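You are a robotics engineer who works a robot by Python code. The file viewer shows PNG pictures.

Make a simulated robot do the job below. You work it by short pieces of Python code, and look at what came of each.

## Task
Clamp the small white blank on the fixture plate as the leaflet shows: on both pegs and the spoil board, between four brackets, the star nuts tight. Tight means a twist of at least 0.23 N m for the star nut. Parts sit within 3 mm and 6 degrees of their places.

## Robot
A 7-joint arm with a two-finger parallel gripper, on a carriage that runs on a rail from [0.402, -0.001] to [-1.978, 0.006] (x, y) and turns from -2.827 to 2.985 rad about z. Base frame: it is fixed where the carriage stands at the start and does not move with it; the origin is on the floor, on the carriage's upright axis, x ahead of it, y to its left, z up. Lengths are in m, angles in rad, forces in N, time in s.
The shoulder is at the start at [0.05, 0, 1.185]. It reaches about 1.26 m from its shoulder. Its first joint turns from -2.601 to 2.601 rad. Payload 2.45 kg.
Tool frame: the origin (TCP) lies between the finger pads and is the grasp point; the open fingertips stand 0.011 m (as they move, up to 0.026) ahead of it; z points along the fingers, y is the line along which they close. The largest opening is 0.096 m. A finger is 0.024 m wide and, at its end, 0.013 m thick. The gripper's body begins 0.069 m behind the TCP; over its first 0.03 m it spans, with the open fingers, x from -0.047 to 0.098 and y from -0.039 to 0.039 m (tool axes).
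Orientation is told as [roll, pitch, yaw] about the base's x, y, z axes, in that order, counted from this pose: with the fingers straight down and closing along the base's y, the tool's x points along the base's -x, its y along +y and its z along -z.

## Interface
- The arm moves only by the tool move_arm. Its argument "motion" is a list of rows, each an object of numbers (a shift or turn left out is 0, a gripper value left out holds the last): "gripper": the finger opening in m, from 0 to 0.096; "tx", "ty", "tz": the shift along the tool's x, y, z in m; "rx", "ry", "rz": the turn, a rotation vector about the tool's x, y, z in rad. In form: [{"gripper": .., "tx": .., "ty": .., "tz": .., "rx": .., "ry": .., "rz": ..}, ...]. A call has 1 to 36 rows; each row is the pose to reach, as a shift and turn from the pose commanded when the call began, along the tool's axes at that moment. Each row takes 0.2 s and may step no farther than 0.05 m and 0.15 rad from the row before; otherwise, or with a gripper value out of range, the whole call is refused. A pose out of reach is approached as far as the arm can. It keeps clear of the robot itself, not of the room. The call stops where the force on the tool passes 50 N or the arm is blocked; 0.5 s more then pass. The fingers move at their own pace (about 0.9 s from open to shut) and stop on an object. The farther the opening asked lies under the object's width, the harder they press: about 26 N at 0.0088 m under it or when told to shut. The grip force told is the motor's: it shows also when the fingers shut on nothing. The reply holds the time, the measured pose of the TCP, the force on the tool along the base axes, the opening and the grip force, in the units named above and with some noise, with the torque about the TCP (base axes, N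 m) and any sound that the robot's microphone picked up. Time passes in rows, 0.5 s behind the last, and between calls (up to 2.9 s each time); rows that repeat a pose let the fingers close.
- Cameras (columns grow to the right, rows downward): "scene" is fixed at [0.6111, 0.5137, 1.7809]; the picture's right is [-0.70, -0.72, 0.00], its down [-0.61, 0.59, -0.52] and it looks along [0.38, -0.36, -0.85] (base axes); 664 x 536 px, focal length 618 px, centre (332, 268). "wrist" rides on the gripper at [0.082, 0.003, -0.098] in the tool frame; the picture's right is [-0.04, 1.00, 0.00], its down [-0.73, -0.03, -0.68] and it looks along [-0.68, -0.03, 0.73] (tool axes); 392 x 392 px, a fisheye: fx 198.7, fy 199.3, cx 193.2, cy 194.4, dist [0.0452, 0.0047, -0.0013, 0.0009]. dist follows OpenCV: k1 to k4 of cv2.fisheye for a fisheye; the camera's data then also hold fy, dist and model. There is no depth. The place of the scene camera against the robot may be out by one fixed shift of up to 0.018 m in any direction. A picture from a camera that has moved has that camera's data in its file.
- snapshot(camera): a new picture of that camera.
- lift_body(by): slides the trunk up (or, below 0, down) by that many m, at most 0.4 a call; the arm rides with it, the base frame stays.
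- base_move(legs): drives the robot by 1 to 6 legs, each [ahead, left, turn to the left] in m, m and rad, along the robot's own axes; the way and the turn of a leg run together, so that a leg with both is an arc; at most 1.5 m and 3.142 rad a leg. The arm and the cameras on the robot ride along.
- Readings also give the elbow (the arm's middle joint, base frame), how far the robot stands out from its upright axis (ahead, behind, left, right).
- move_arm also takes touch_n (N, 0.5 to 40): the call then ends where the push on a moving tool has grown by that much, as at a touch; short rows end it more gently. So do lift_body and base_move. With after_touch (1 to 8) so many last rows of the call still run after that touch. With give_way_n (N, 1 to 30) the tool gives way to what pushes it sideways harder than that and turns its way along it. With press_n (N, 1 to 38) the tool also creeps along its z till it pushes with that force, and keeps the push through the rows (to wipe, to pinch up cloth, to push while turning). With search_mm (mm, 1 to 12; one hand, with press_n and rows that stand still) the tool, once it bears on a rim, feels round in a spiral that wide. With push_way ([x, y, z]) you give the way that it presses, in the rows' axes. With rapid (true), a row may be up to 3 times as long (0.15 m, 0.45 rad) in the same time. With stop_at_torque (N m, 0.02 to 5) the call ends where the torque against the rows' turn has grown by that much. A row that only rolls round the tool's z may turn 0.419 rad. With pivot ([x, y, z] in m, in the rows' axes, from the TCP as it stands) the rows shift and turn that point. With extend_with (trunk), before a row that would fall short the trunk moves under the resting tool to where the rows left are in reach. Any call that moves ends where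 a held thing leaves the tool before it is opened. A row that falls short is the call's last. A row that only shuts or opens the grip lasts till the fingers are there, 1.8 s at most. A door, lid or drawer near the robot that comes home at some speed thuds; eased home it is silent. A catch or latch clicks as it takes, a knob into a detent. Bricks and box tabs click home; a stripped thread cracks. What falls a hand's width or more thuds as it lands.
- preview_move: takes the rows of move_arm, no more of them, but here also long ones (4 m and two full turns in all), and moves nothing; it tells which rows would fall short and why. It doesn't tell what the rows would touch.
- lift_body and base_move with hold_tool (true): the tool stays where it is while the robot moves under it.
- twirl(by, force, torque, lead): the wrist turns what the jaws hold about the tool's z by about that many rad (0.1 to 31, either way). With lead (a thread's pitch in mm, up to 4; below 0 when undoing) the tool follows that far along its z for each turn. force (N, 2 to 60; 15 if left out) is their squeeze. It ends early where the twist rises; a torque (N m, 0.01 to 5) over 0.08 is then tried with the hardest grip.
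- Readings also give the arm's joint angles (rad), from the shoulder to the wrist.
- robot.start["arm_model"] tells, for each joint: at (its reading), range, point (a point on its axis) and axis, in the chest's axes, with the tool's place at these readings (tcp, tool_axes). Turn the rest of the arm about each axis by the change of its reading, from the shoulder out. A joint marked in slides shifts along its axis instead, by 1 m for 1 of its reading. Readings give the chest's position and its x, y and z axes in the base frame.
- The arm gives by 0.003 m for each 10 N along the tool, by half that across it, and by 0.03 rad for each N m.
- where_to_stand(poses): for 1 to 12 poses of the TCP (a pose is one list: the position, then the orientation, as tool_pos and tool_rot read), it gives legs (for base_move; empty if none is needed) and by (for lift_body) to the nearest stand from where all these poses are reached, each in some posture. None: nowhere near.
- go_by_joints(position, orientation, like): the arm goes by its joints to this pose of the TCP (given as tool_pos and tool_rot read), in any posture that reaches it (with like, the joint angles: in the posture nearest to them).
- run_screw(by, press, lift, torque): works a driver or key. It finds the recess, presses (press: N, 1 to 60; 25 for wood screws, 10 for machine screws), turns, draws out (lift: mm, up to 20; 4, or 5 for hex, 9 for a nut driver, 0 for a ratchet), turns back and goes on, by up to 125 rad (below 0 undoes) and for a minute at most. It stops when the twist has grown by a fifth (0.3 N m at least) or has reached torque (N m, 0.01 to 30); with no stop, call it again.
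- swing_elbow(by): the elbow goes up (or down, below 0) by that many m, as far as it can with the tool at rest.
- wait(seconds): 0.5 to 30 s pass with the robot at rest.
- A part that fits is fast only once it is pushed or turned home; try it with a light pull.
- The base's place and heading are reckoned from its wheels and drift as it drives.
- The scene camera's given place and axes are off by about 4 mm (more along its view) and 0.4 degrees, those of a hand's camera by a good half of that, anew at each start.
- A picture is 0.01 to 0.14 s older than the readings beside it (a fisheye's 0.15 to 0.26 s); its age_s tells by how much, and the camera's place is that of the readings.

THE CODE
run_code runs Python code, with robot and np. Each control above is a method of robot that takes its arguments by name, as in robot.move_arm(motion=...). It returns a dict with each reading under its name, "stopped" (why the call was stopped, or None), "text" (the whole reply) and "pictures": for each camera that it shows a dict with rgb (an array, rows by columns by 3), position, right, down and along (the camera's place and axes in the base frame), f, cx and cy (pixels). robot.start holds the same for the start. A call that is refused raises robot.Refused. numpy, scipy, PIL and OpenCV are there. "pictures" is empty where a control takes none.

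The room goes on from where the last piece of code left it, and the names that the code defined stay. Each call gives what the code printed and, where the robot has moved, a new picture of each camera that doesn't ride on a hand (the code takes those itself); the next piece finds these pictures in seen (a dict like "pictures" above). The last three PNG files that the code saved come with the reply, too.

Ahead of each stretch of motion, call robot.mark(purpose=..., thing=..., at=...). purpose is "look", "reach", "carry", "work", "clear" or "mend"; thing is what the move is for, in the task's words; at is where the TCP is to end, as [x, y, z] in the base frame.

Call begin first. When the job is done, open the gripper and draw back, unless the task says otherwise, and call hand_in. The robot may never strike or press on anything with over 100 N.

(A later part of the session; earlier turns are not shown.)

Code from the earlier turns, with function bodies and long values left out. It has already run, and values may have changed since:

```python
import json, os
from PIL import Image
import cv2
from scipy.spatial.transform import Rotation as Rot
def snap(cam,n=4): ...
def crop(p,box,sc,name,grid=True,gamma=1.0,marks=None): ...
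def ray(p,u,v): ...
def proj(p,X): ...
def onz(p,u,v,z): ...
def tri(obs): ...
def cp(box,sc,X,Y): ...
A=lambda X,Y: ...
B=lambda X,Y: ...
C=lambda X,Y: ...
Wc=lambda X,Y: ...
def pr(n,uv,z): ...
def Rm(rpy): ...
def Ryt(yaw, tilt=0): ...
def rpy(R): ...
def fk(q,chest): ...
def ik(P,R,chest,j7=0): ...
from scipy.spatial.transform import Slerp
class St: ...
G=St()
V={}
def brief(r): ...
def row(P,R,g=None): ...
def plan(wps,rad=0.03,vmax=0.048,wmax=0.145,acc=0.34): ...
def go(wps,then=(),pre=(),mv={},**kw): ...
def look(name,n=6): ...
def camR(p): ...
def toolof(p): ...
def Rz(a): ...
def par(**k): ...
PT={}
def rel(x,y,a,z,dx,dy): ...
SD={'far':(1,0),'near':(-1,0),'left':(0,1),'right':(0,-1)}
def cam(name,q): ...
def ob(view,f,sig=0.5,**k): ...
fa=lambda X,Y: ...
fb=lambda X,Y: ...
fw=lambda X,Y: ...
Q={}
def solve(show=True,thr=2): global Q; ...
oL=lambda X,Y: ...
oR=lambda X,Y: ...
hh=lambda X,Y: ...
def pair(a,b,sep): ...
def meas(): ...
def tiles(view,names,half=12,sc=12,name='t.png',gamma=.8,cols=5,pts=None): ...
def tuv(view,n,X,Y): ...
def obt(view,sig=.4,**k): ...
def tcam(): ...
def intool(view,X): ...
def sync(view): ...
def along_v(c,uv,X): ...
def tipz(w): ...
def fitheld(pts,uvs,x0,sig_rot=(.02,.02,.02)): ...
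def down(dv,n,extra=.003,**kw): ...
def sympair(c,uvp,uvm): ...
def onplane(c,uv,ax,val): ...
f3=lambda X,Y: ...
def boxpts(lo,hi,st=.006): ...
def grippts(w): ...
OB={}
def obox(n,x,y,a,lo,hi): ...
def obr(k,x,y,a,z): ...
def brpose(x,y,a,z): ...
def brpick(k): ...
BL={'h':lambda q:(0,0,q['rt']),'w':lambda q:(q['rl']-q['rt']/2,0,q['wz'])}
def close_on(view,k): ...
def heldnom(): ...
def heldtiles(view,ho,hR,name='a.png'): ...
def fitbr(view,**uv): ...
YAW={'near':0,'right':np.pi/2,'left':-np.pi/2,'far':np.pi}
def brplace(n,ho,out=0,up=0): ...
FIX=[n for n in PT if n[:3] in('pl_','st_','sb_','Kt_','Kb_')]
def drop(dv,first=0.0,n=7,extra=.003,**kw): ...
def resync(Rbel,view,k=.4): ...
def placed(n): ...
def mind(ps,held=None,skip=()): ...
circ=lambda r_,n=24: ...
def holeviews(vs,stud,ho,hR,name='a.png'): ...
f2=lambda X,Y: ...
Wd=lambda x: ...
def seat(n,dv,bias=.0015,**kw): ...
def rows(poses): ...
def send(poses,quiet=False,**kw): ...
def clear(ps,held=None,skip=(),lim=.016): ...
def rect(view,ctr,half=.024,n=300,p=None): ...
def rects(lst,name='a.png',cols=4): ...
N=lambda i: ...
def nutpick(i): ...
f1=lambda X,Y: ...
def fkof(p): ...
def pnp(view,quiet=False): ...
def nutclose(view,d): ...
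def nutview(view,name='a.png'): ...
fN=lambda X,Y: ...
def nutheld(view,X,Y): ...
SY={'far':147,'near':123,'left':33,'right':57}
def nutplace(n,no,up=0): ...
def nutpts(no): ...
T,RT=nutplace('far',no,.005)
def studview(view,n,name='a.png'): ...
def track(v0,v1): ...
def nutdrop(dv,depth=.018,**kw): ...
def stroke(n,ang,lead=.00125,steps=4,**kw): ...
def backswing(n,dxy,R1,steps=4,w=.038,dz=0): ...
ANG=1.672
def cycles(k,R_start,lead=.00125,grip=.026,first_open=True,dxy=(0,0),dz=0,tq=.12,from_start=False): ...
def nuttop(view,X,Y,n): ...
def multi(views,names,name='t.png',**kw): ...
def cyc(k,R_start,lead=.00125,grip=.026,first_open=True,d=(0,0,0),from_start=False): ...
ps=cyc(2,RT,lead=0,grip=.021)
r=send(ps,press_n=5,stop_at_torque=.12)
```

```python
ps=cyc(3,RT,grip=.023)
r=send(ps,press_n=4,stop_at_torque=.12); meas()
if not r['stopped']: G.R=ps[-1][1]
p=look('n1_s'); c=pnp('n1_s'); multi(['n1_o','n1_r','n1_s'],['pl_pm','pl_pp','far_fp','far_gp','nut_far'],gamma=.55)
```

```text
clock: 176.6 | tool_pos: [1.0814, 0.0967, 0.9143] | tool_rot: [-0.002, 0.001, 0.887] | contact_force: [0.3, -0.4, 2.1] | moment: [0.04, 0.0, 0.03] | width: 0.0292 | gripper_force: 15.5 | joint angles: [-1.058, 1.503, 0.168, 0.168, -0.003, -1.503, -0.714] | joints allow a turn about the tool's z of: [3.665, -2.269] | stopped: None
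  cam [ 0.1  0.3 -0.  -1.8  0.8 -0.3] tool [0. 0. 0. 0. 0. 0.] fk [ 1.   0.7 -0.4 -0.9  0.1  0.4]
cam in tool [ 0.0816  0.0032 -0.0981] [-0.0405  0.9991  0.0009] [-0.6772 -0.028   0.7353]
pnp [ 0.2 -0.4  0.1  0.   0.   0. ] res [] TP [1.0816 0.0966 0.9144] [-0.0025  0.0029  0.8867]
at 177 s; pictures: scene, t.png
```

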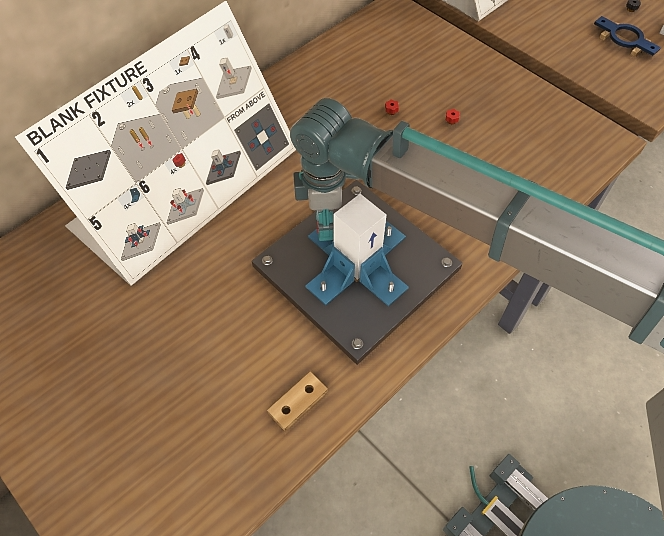

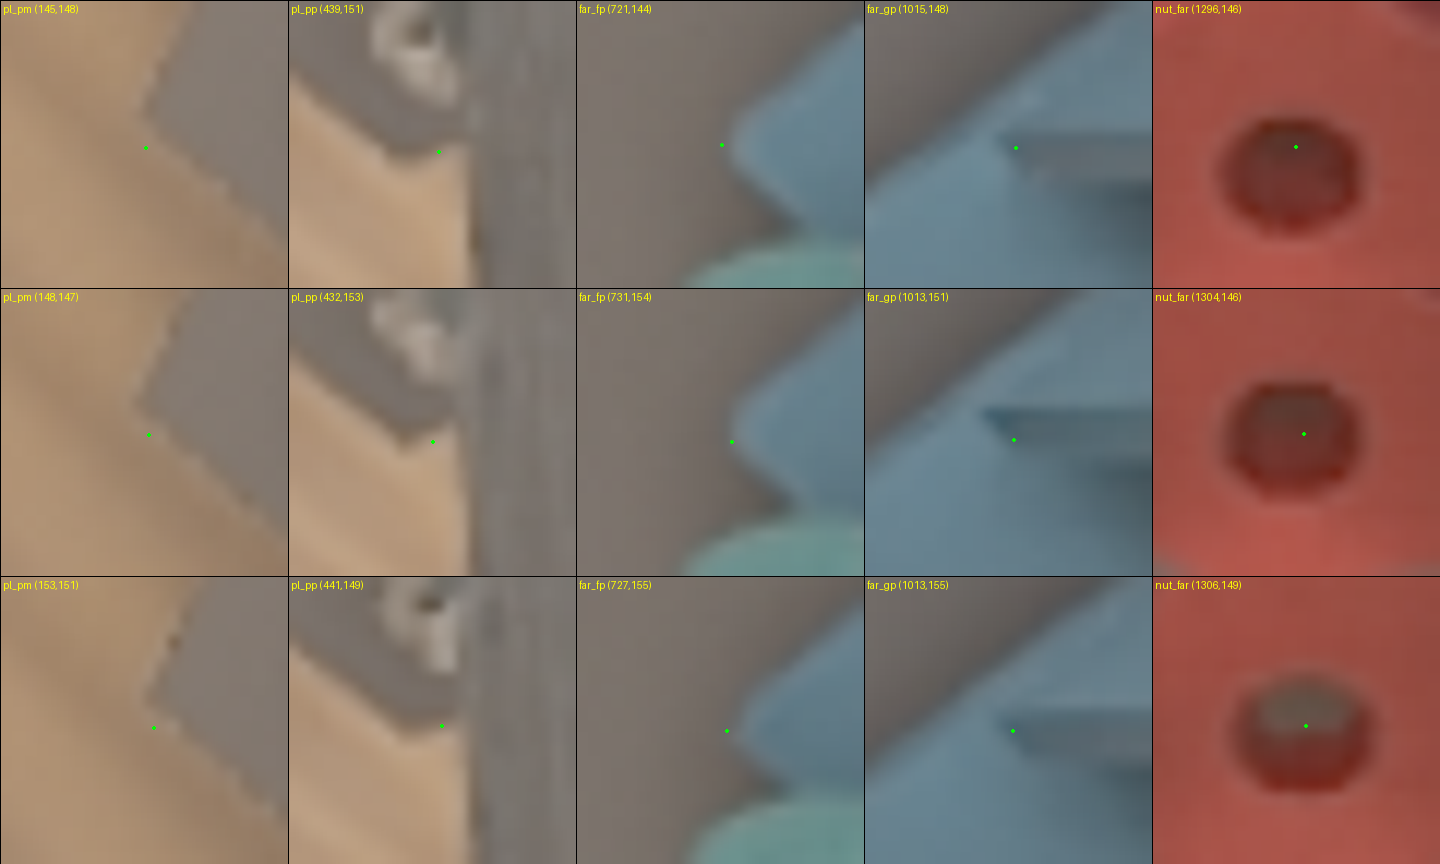

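```python
def rundown(n,R_start,calls,tag,zmin=.9130,k=3,grip=.024):
    for i in range(calls):
        r=G.last; z=r['tool_pos'][2]
        dz=float(np.clip(zmin-z,-.001,.001))
        ps=cyc(k,R_start,lead=-dz/(k*ANG/2/np.pi),grip=grip)
        r=send(ps,stop_at_torque=.10)
        if r['stopped'] or abs(r['moment'][2])>.09 or 'sound' in r['text'] or np.linalg.norm(r['contact_force'])>9: break
    p=look(tag); c=pnp(tag); return r
r=rundown('far',RT,3,'n1_t')
multi(['n1_s','n1_t'],['pl_pm','pl_pp','far_fp','far_gp','nut_far'],gamma=.55)
```

```text
clock: 186.4 | tool_pos: [1.0814, 0.0965, 0.9113] | tool_rot: [0.001, 0.0, 0.891] | contact_force: [0.9, 2.4, 0.5] | moment: [0.03, -0.05, 0.0] | width: 0.0288 | gripper_force: 12.5 | joint angles: [-1.056, 1.499, 0.168, 0.168, 0.003, -1.499, -0.719] | joints allow a turn about the tool's z of: [3.665, -2.269] | stopped: None
clock: 196.6 | tool_pos: [1.0814, 0.0974, 0.9125] | tool_rot: [-0.004, 0.002, 0.998] | contact_force: [-0.3, 0.9, 0.3] | moment: [0.02, 0.01, -0.08] | width: 0.0292 | gripper_force: 14.0 | joint angles: [-1.058, 1.501, 0.168, 0.168, -0.003, -1.499, -0.826] | joints allow a turn about the tool's z of: [3.84, -2.094] | stopped in row 30: the torque grew by the amount asked; the commanded pose is now the measured one | stopped: stopped in row 30: the torque grew by the amount asked; the commanded pose is now the measured one
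cam in tool [ 0.0833  0.0024 -0.0972] [-0.0399  0.9992  0.0001] [-0.6784 -0.0272  0.7343]
pnp [0.5 0.7 0.8 0.  0.  0. ] res [] TP [1.0816 0.0967 0.9125] [-0.0038  0.0023  0.9982]
at 197 s; pictures: scene, t.png
```

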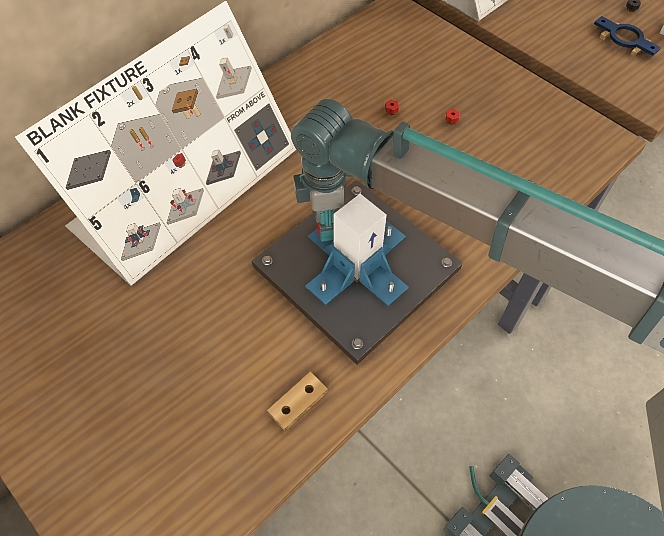

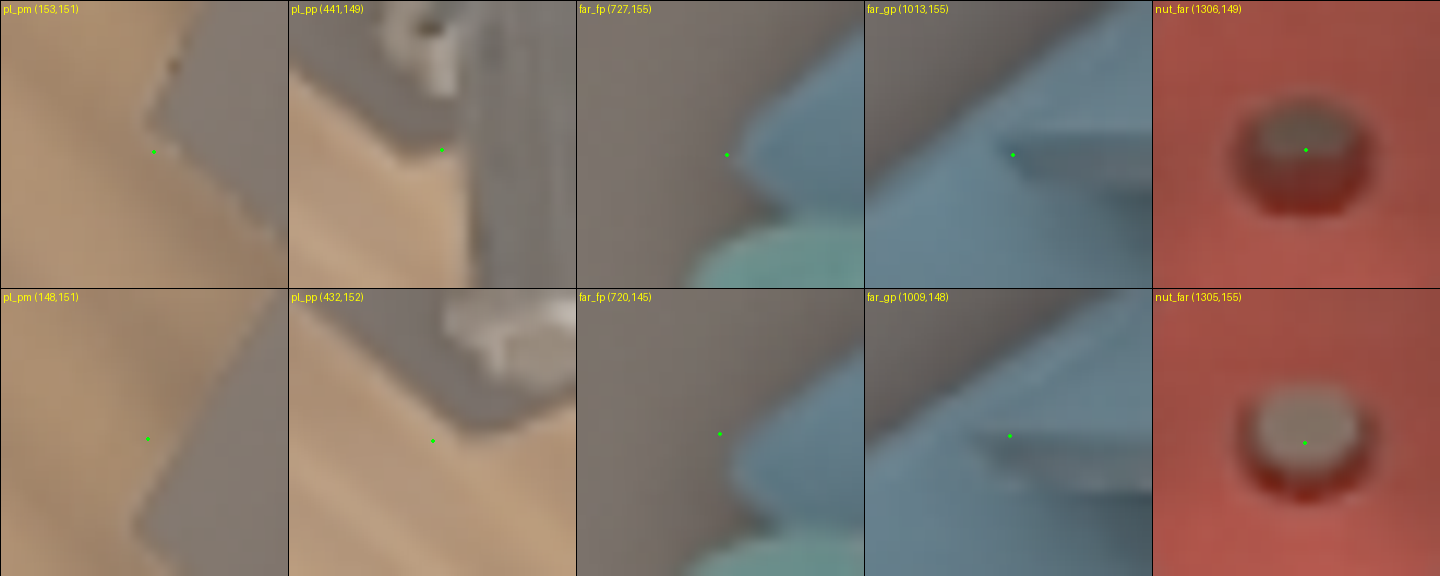

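```python
def tighten(n,R_start,view,step=.07,tq=.30,z=.9118):
    c=cam(view,Q); G.P=c['TP'].copy(); G.R=c['TR'].copy()
    d=PT['st_'+n](Q)-G.P; d[2]=z-G.P[2]; print('d',d); assert np.linalg.norm(d)<.004
    ps=cyc(1,R_start,d=d,grip=.018)[:-4]
    r=send(ps)
    m=int(1.55/step); return send([(G.P,R_start@Rz(step*i)) for i in range(1,m+1)],stop_at_torque=tq)
r=tighten('far',RT,'n1_t')
p=look('n1_u'); c=pnp('n1_u'); multi(['n1_u'],['pl_pm','pl_pp','far_fp','far_gp','nut_far'],gamma=.55); studview('n1_u','far')
```

```text
d [-0.     -0.0004 -0.0007]
clock: 198.9 | tool_pos: [1.0813, 0.0974, 0.9118] | tool_rot: [-0.003, 0.001, 2.564] | contact_force: [0.2, 1.8, 0.9] | moment: [0.02, -0.02, 0.06] | width: 0.0292 | gripper_force: 26.0 | joint angles: [-1.056, 1.499, 0.168, 0.168, 0.002, -1.496, -2.393] | joints allow a turn about the tool's z of: [5.411, -0.524] | stopped: None
clock: 200.2 | tool_pos: [1.0812, 0.0974, 0.9118] | tool_rot: [-0.006, 0.002, 2.419] | contact_force: [-0.2, 0.9, -0.9] | moment: [0.06, 0.0, -0.13] | width: 0.0292 | gripper_force: 25.9 | joint angles: [-1.056, 1.499, 0.168, 0.168, 0.002, -1.496, -2.248] | joints allow a turn about the tool's z of: [5.236, -0.698] | stopped in row 3: the torque grew by the amount asked; the commanded pose is now the measured one | stopped: stopped in row 3: the torque grew by the amount asked; the commanded pose is now the measured one
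cam in tool [ 0.0825  0.0034 -0.0972] [-0.0402  0.9992 -0.0009] [-0.6786 -0.0268  0.734 ]
pnp [ 0.4 -0.   0.5  0.   0.   0. ] res [] TP [1.0816 0.0967 0.9115] [-0.0049  0.0019  2.4189]
at 200 s; pictures: scene, t.png, a.png
```

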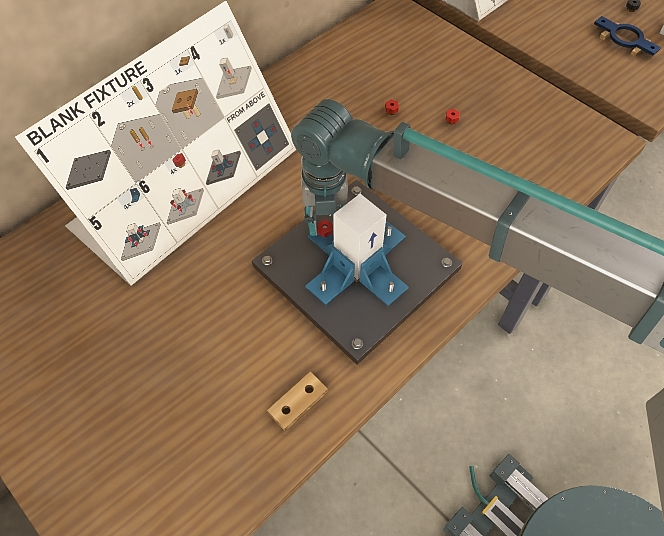

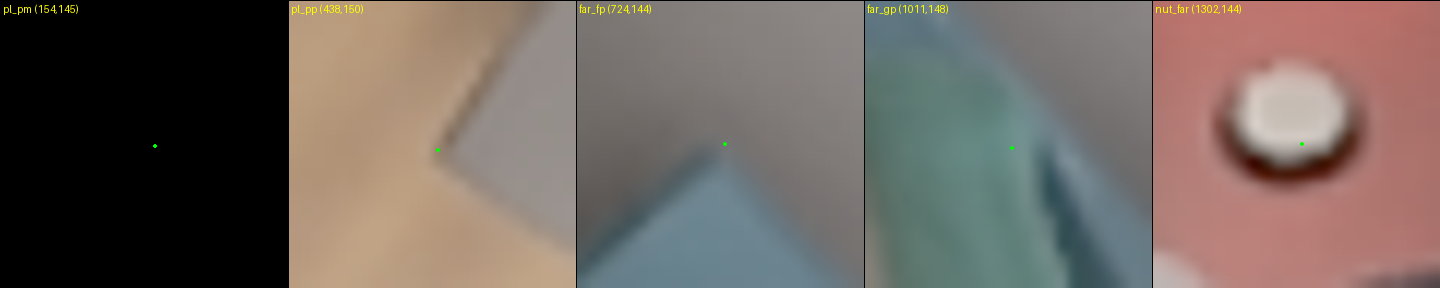

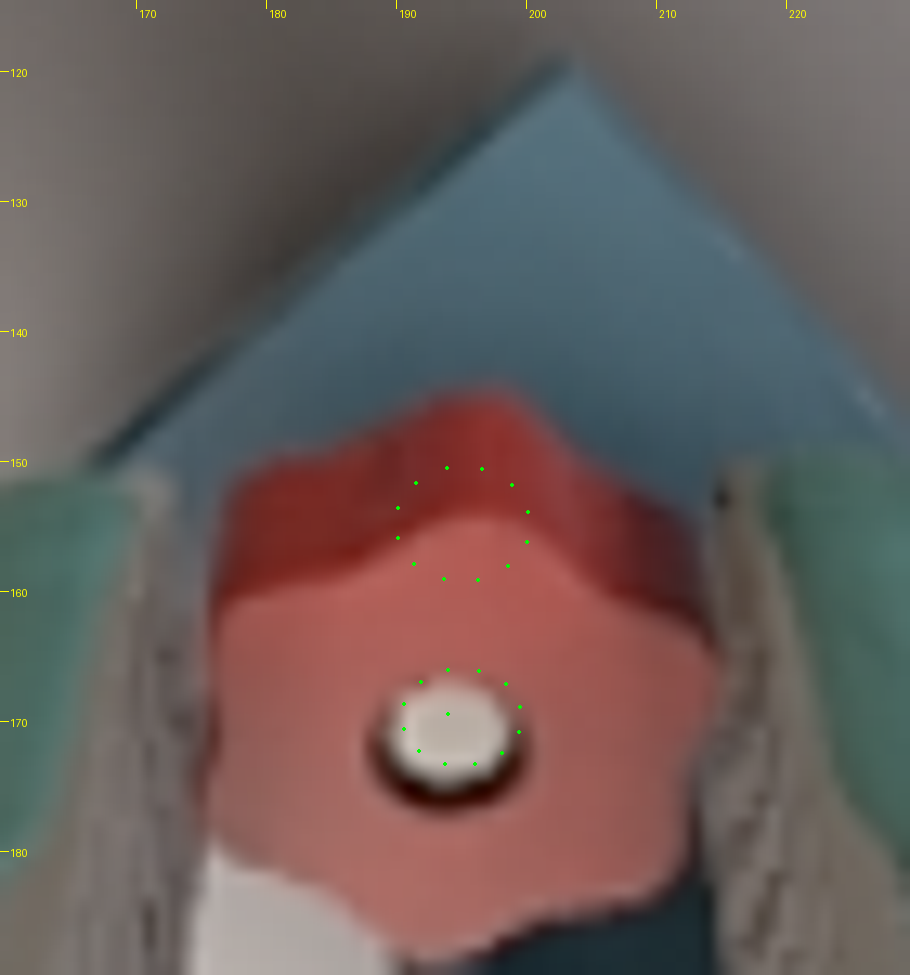

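```python
def nudge(a,n=2):
    R0_=G.R.copy(); return send([(G.P,R0_@Rz(a*i/n)) for i in range(1,n+1)])
def phase(view,n):
    # the nut's lobe phase in the picture (tool frame), from its top face
    tc=tcam(); im=V[view]['rgb'].astype(np.float32); red=im[...,0]/(im.sum(2)+1)
    return red[140:192,170:220]
r=nudge(.04)
p=look('n1_v'); c=pnp('n1_v'); studview('n1_v','far')
```

```text
clock: 200.9 | tool_pos: [1.0812, 0.0974, 0.9118] | tool_rot: [-0.003, 0.002, 2.401] | contact_force: [-0.4, -0.4, -0.1] | moment: [0.01, 0.01, 0.39] | width: 0.0292 | gripper_force: 26.2 | joint angles: [-1.056, 1.499, 0.168, 0.168, 0.002, -1.496, -2.227] | joints allow a turn about the tool's z of: [5.236, -0.698] | stopped: None
cam in tool [ 0.0838  0.0047 -0.0974] [-0.0428  0.9991  0.0004] [-0.6798 -0.0294  0.7328]
pnp [0.2 1.1 0.2 0.  0.  0. ] res [] TP [1.0817 0.0963 0.9116] [-0.0032  0.0002  2.3983]
at 201 s; pictures: scene, a.png
```

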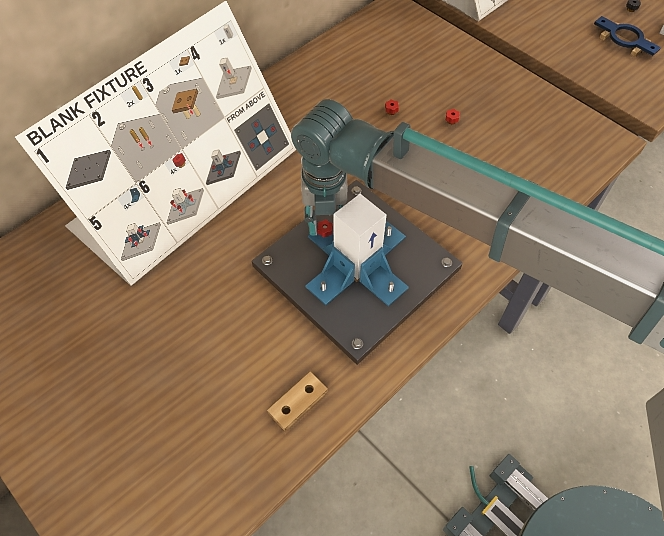

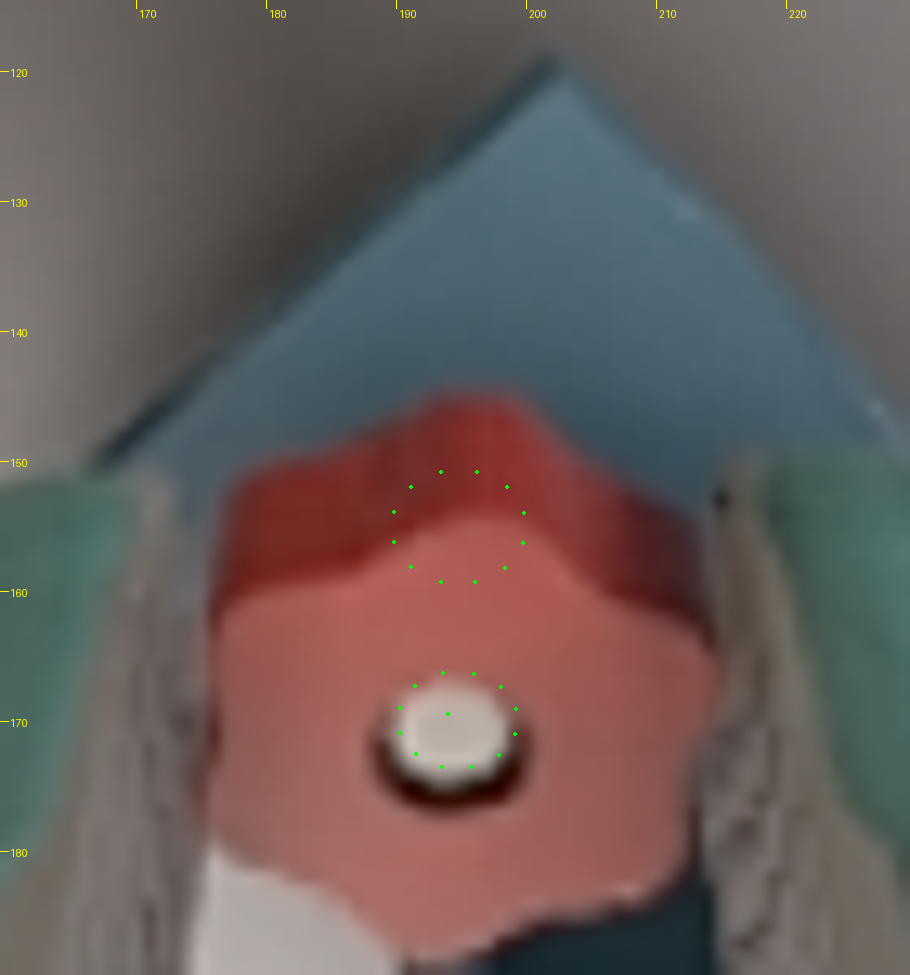

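```python
SY.update(near=129,left=39,right=57)
def placednut(n): s_=PT['st_'+n](Q); obox('NUT'+n,s_[0],s_[1],0,[-.0115,-.0115,0],[.0115,.0115,s_[2]+.002])
placednut('far')
G.P=c['TP'].copy(); G.R=Slerp([0,1],Rot.from_matrix([G.R,Ryt(rpy(G.R)[2])]))(.3).as_matrix()
T,RN=nutpick(2); P0=G.P.copy(); G.g=.038
back=P0+[0.002,0,.045]
ps=plan([(back,G.R,.038),(T+[0,0,.055],RN,.044),(T+[0,0,.005],RN,.044)],rad=.022,vmax=.036,acc=.2)
t=clear(ps); print(mind(ps[2:-2])); assert mind(ps[2:-2])>.004 and 'every' in t
robot.mark(purpose='clear',thing='first star nut',at=back.tolist())
send([(G.P,G.R,.038)],quiet=True)
robot.mark(purpose='reach',thing='second star nut',at=T.tolist())
r=send(ps); meas()
p=look('n2_g'); c=pnp('n2_g'); nutview('n2_g'); print(intool('n2_g',N(2)))
S6=snap('scene',8); crop(S6,(290,180,420,320),7,'b.png')
```

```text
13 rows; body-blank 6mm@1, box-blank 7mm@1, fing-blank 15mm@1, fing-studfar 12mm@1, fing-brfarw 8mm@1, fing-brfarg 0mm@1, fing-NUTfar 3mm@1, fing-nut2 1mm@13
every row is in reach
0.012055775003774177
clock: 204.8 | tool_pos: [1.1971, -0.1011, 0.8927] | tool_rot: [-0.002, -0.001, 2.086] | contact_force: [0.2, -0.2, -1.4] | moment: [-0.01, 0.04, 0.01] | width: 0.0442 | gripper_force: 0.1 | joint angles: [-0.817, 1.487, 0.222, 0.222, 0.002, -1.485, -2.154] | joints allow a turn about the tool's z of: [5.061, -0.873] | stopped: None
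  cam [ 1.2  0.2 -1.3  2.5 -0.9  7.5] tool [ 1.2 -0.6 -0.6  1.8 -1.3  9.1] fk [ 3.5  1.2 -1.2  1.8 -2.3  9.2]
cam in tool [ 0.0814  0.0028 -0.0973] [-0.0418  0.9991  0.0003] [-0.6791 -0.0286  0.7335]
pnp [ 0.5 -0.4  0.6  0.   0.   0. ] res [] TP [ 1.1976 -0.1008  0.8926] [-0.0021 -0.0018  2.0844]
[-0.001   0.0014  0.0207]
at 205 s; pictures: scene, a.png, b.png
```

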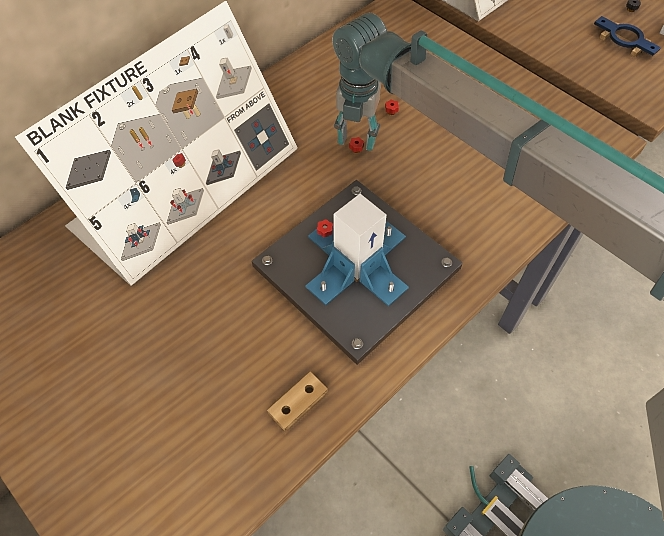

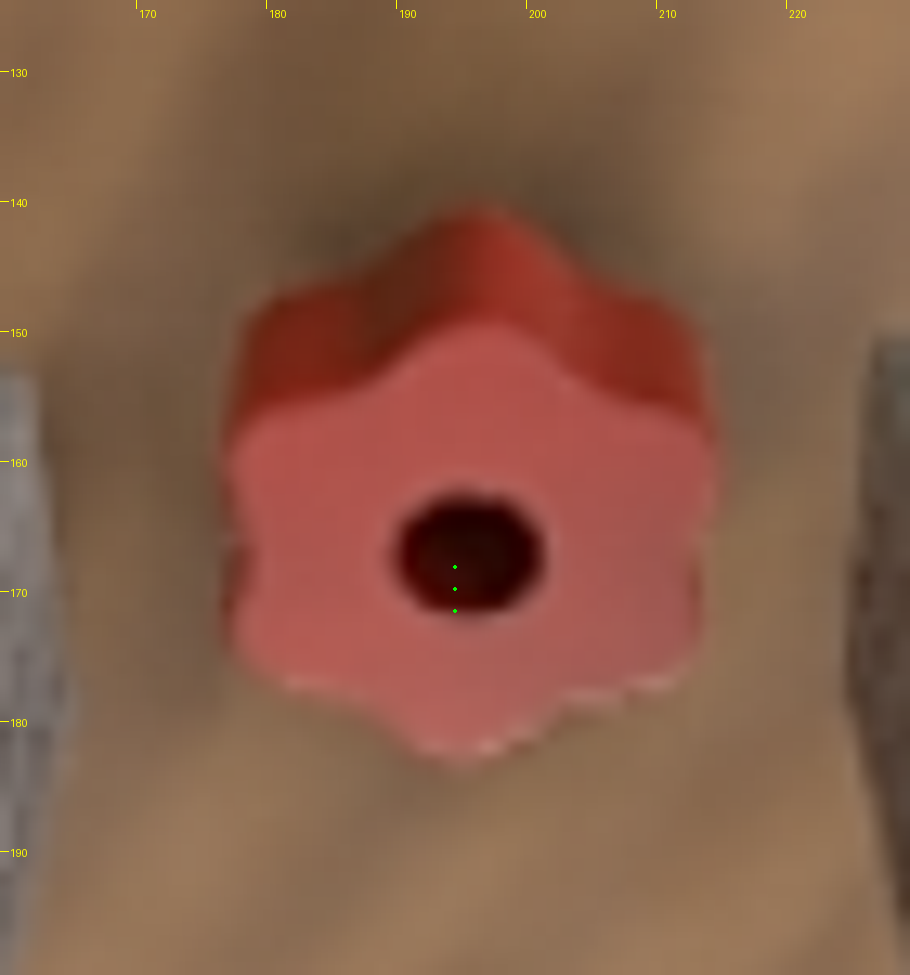

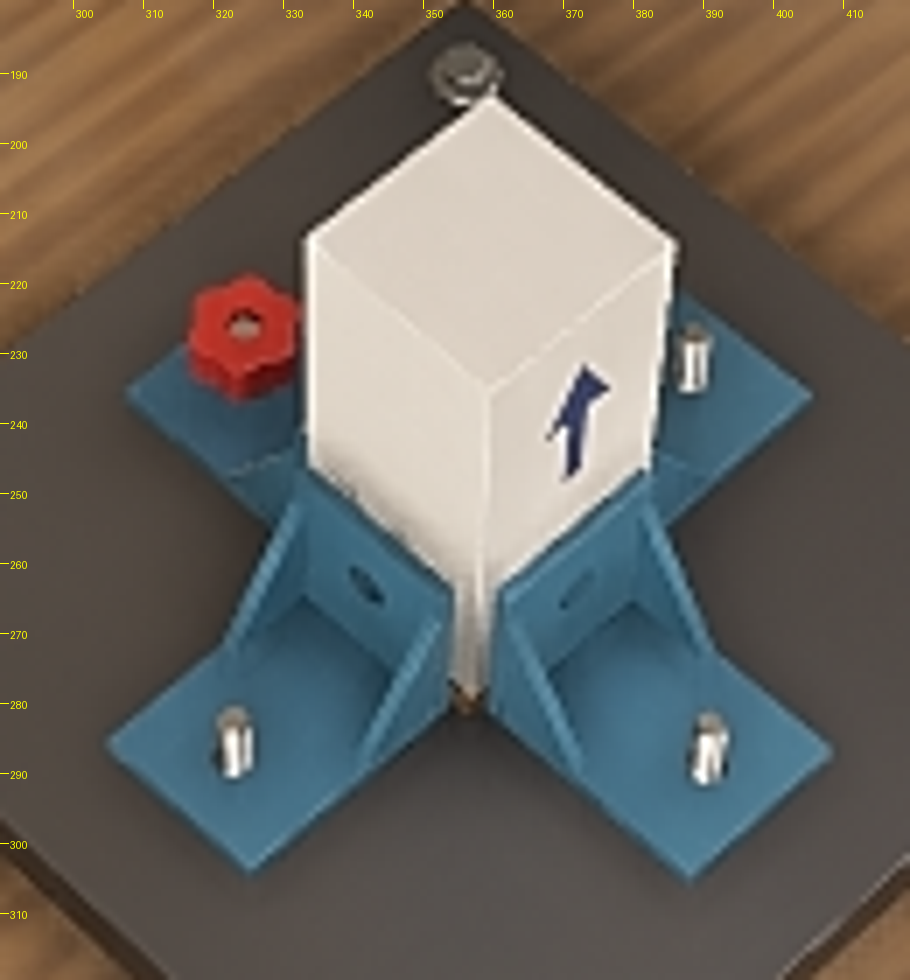

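```python
def nuthole(view):
    a=cv2.resize(V[view]['rgb'][155:184,180:209,0].astype(np.float32),None,fx=8,fy=8,interpolation=cv2.INTER_CUBIC)
    hi=np.median(a); lo=np.percentile(a,3); m=(a<(hi+lo)/2+.1*(hi-lo)).astype(np.uint8)
    n,lab,st_,ce=cv2.connectedComponentsWithStats(m); k=1+np.argmax(st_[1:,4]/(1+np.linalg.norm(ce[1:]-116,axis=1)/40))
    return np.array([180,155])+(ce[k]+.5)/8-.5
def nutin(view):
    c=pnp(view,quiet=True); uv=nuthole(view); no=onz(tcam(),*uv,c['TP'][2]-(Q['tz']+Q['nh'])); print('hole',uv,'nut top in tool',no); return no
print(fN(468,553)); d=nutin('n2_g')
G.R=Rz(.006)@G.R
r=nutclose('n2_g',d*[.8,1,1]+[0,0,.0003]); meas()
p=look('n2_h'); no=nutin('n2_h'); assert abs(r['width']-.0296)<.002
OB.pop('nut2')
T,RT=nutplace('near',no,.006)
ps=plan([([G.P[0],G.P[1],.945],G.R),([.91,-.01,.955],Ryt(2.0)),(T+[-.012,0,.016],Ryt(2.15)),(T,RT)],rad=.035,vmax=.036,acc=.2)
t=clear(ps,nutpts(no)); assert mind(ps[3:-2],nutpts(no))>.008 and 'every' in t
robot.mark(purpose='carry',thing='second star nut',at=nutplace('near',no)[0].tolist())
r=send(ps); meas()
p=look('n2_p'); c=pnp('n2_p'); studview('n2_p','near')
crop(p,(0,0,392,392),2,'w.png',marks=proj(c,[PT[n](Q) for n in FIX]))
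tiles('n2_p',['pl_mm','pl_mp','st_right','sm_near','st_left','pl_pm'],cols=3,gamma=.7)
```

```text
(195.5, 167.03846153846155)
hole [195.656  167.2025] nut top in tool [-0.0008  0.0008  0.0207]
dv [-0.001   0.0002 -0.0045]
clock: 205.6 | tool_pos: [1.1976, -0.1007, 0.8891] | tool_rot: [-0.002, -0.001, 2.086] | contact_force: [0.3, 0.2, 2.4] | moment: [0.03, 0.0, 0.02] | width: 0.0294 | gripper_force: 26.2 | joint angles: [-0.817, 1.482, 0.222, 0.222, 0.002, -1.482, -2.154] | joints allow a turn about the tool's z of: [5.061, -0.873] | stopped: None
  cam [ 2.6  1.3  0.4  0.3 -2.1  2. ] tool [ 2.7 -0.3  0.3  1.9 -1.3  3.1] fk [ 3.4  1.2 -1.   1.9 -0.5  3.2]
cam in tool [ 0.0804  0.0024 -0.0983] [-0.0413  0.9992  0.0003] [-0.6772 -0.0282  0.7352]
hole [194.2119 169.6787] nut top in tool [-0.0003 -0.0002  0.0171]
17 rows; held-table 8mm@1, body-blank 5mm@17, fing-brnearw 9mm@17, fing-brnearg 8mm@17, held-studnear 7mm@17, held-brnearg 6mm@17, cam-blank 12mm@17, fing-blank 14mm@17
every row is in reach
clock: 209.4 | tool_pos: [0.9238, 0.0977, 0.9393] | tool_rot: [-0.001, -0.002, 2.244] | contact_force: [0.0, -0.4, -0.4] | moment: [0.01, -0.02, 0.0] | width: 0.0294 | gripper_force: 25.5 | joint angles: [-1.1, 1.525, 0.089, 0.089, 0.003, -1.525, -2.03] | joints allow a turn about the tool's z of: [4.887, -0.873] | stopped: None
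  cam [ 1.6  1.3  0.8  1.8 -0.9 -1.8] tool [ 1.5  1.   0.3  2.2  0.5 -2.5] fk [ 0.5  1.2 -0.5  3.   0.6 -1.4]
cam in tool [ 0.0817  0.0028 -0.0987] [-0.0394  0.9992  0.0012] [-0.6777 -0.0276  0.7348]
pnp [-0.5 -0.6 -0.5  0.   0.   0. ] res [] TP [0.9233 0.0974 0.9394] [-0.0018 -0.0008  2.2448]
at 209 s; pictures: scene, a.png, w.png, t.png
```

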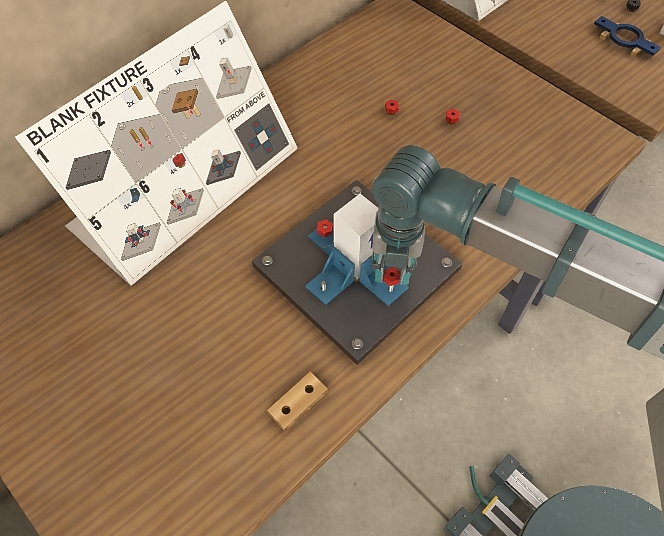

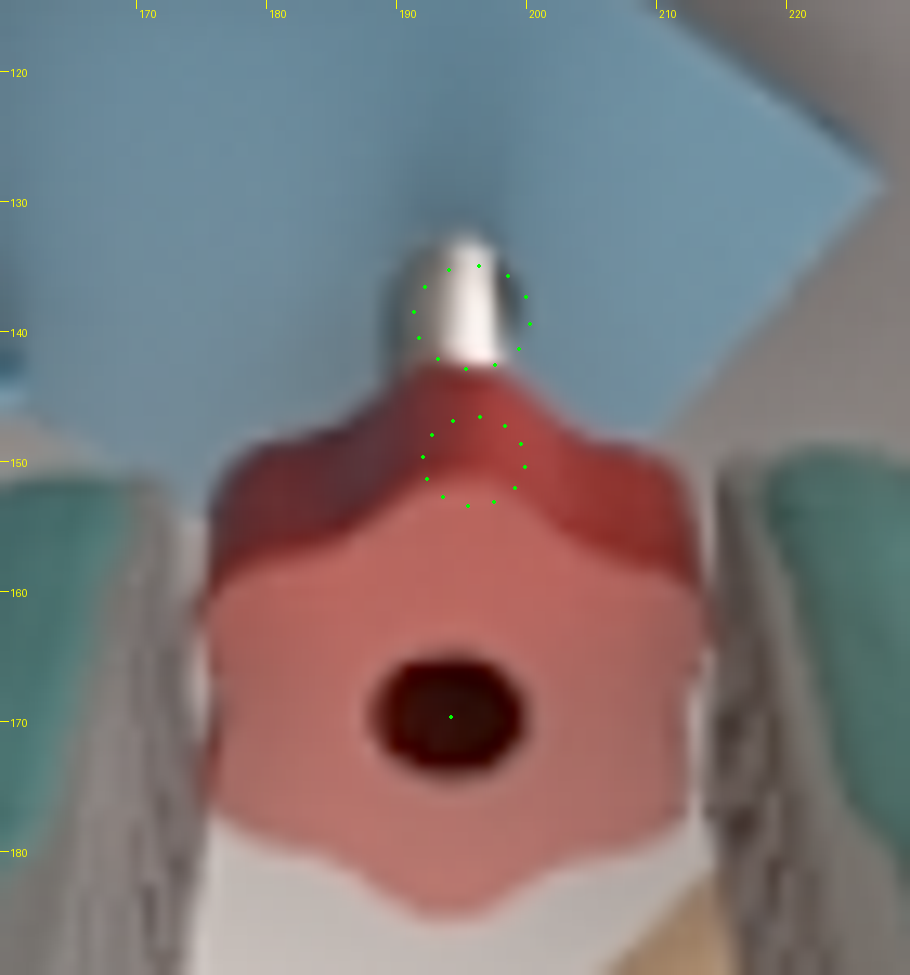

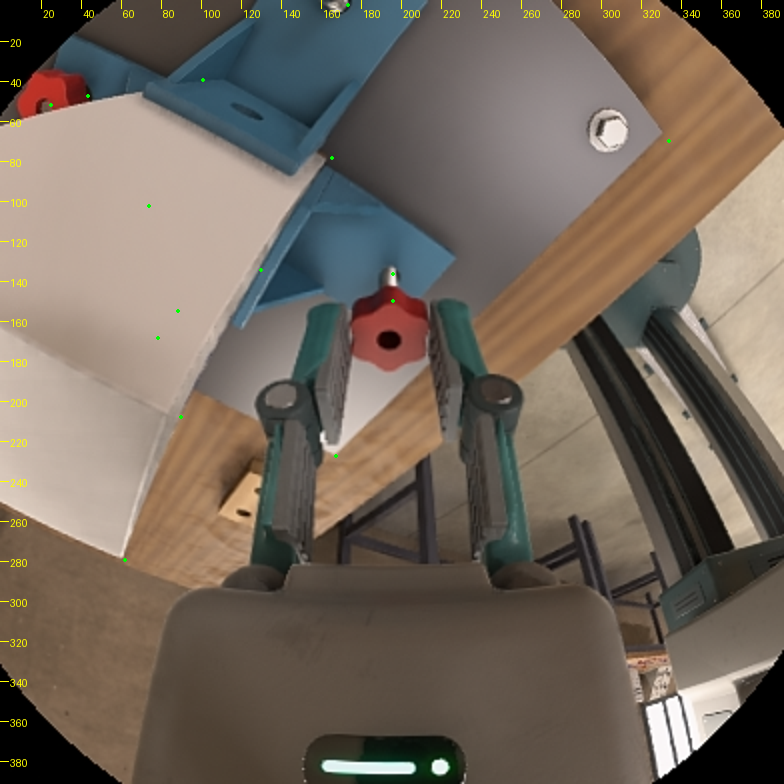

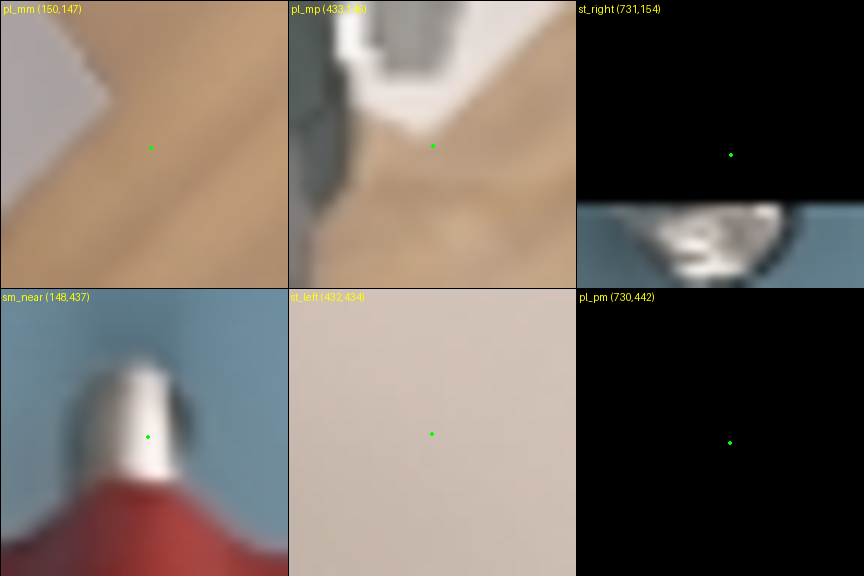

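```python
old=V['n2_p']; p=look('n2_p2'); print(old['position'],p['position'],old['age_s'],p['age_s'])
c=pnp('n2_p2'); multi(['n2_p','n2_p2'],['pl_mm','pl_mp','sm_near','near_fm'],gamma=.7)
```

```text
cam in tool [ 0.0817  0.0028 -0.0987] [-0.0394  0.9992  0.0012] [-0.6777 -0.0276  0.7348]
[0.9726 0.0319 1.0378] [0.9726 0.0319 1.0378] 0.203 0.203
pnp [-0.5 -0.6 -0.5  0.   0.   0. ] res [] TP [0.9233 0.0974 0.9394] [-0.0018 -0.0008  2.2448]
at 209 s; pictures: t.png
```

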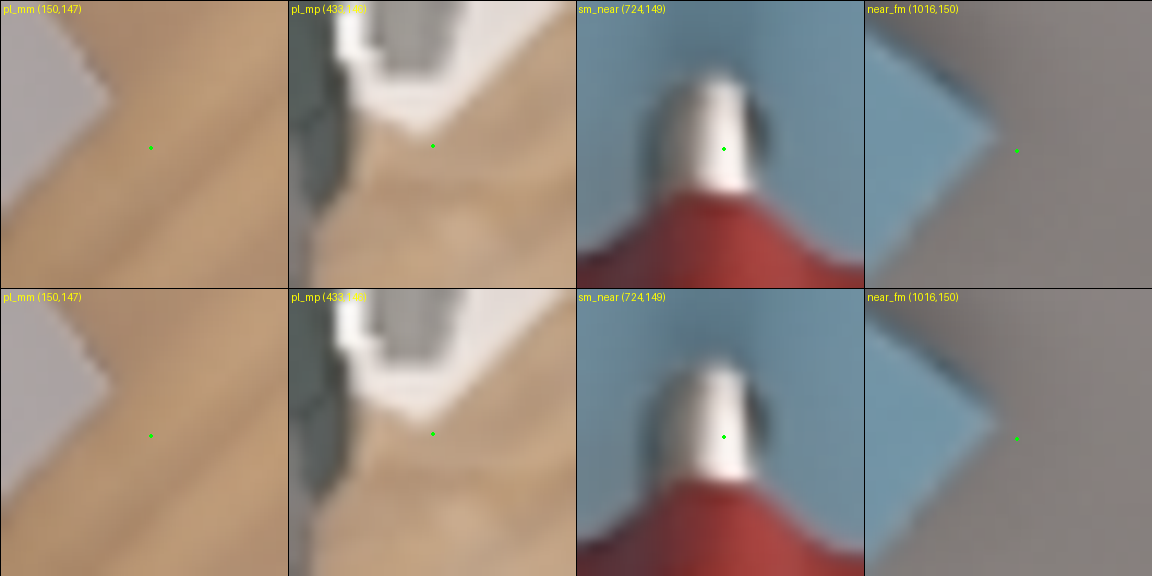

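```python
nb=no+[0,0,Q['nh']]; dv=PT['st_near'](Q)-(c['TP']+c['TR']@nb); print(dv)
r=send([(G.P+dv*[.8,.8,0]+[0,0,-.0025],G.R),(G.P+dv*[.8,.8,0]+[0,0,-.0035],G.R)]); meas()
p=look('n2_q'); c=pnp('n2_q'); print(PT['st_near'](Q)-(c['TP']+c['TR']@nb)); multi(['n2_q'],['pl_mm','pl_mp','sm_near','near_fm','pegb_p'],gamma=.7)
```

```text
[-0.0011 -0.0008 -0.0064]
clock: 210.3 | tool_pos: [0.9224, 0.0956, 0.9352] | tool_rot: [-0.001, -0.002, 2.244] | contact_force: [-0.6, 0.0, 0.5] | moment: [-0.01, 0.01, -0.02] | width: 0.0294 | gripper_force: 25.8 | joint angles: [-1.1, 1.518, 0.089, 0.089, 0.003, -1.518, -2.032] | joints allow a turn about the tool's z of: [4.887, -0.873] | stopped: None
  cam [ 0.2  0.6  1.   3.9  0.6 -2.3] tool [ 1.  -0.5 -0.3  2.2  0.5 -2.5] fk [ 1.1  1.8 -1.4  3.   0.5  0.6]
cam in tool [ 0.0807  0.003  -0.0992] [-0.04    0.9992  0.0012] [-0.6796 -0.028   0.7331]
pnp [ 0.6 -0.5 -1.1  0.   0.   0. ] res [] TP [0.9221 0.0962 0.9354] [-0.0019 -0.0034  2.2442]
[ 0.0002  0.0003 -0.0023]
at 210 s; pictures: scene, t.png
```

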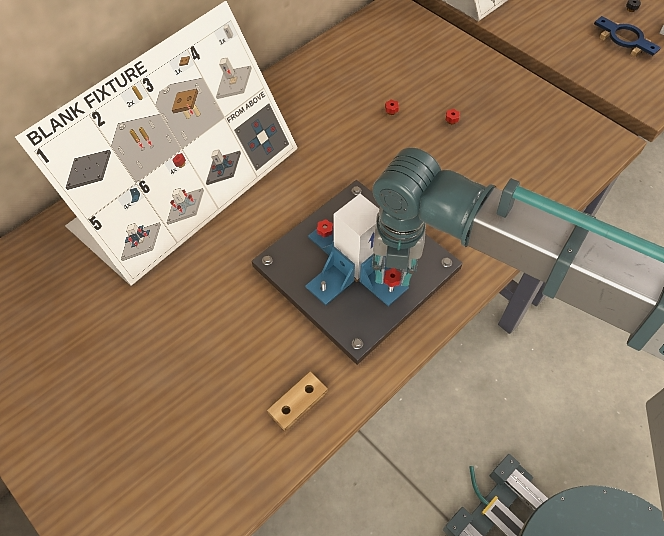

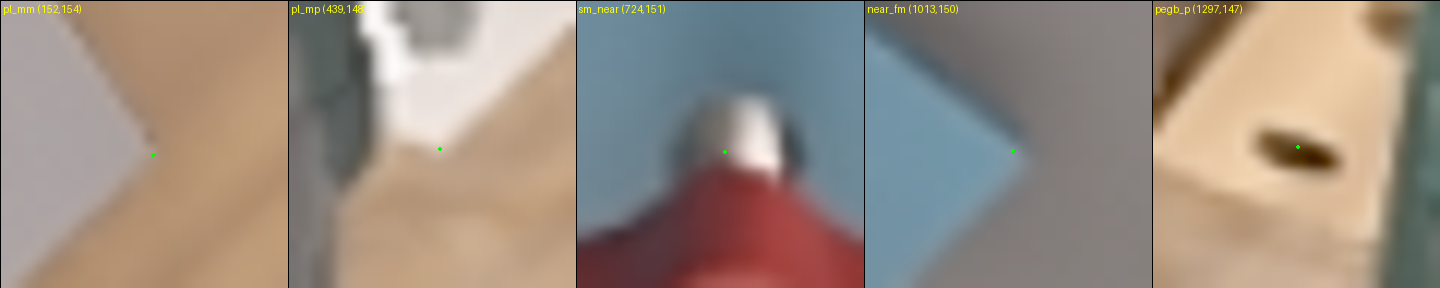

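```python
obt('n2_q',.4,pl_mm=(155,149),pl_mp=(442,154),pegb_p=(1297,150)); obt('n2_q',.6,sm_near=(729,146))
c=pnp('n2_q'); dv=PT['st_near'](Q)-(c['TP']+c['TR']@nb); print(dv)
assert np.linalg.norm(dv[:2])<.0012
Rb=G.R.copy()
r=nutdrop(dv*[.6,.6,1],depth=.019); meas()
p=look('n2_i'); c=track('n2_q','n2_i'); print(PT['st_near'](Q)-(c['TP']+c['TR']@nb)); studview('n2_i','near')
```

```text
pnp [ 0.5 -0.2 -1.3 -0.6 -0.1 -0.4] res [ 0.1  0.4 -0.2 -1.   0.3 -0.3 -0.4  0.5] TP [0.922  0.0965 0.9352] [-0.0016 -0.0029  2.2437]
[ 0.0002  0.0001 -0.0021]
clock: 213.2 | tool_pos: [0.9231, 0.0972, 0.92] | tool_rot: [-0.003, -0.002, 2.244] | contact_force: [0.0, 0.5, 1.1] | moment: [0.05, -0.02, 0.01] | width: 0.0294 | gripper_force: 25.8 | joint angles: [-1.1, 1.494, 0.089, 0.089, 0.003, -1.491, -2.03] | joints allow a turn about the tool's z of: [4.887, -0.873] | stopped in row 12: the force on the tool changed by as much as was asked; the commanded pose now lies on the row's line, as far along as the tool got | stopped: stopped in row 12: the force on the tool changed by as much as was asked; the commanded pose now lies on the row's line, as far along as the tool got
  cam [-1.1 -0.5 -2.5  1.4 -0.9  2. ] tool [0. 0. 0. 0. 0. 0.] fk [-1.1  0.7 -1.2  0.1 -1.3  1. ]
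cam in tool [ 0.0818  0.0042 -0.0955] [-0.0381  0.9992  0.0018] [-0.679  -0.0273  0.7336]
pnp [-0.6  0.5  0.7 -0.7  0.  -0.8] res [-0.7  1.9  4.1 -1.7 -0.5 -0.4] TP [0.9214 0.0972 0.9183] [-0.004  -0.002   2.2453]
[ 0.0008 -0.0006  0.0147]
at 213 s; pictures: scene, a.png
```

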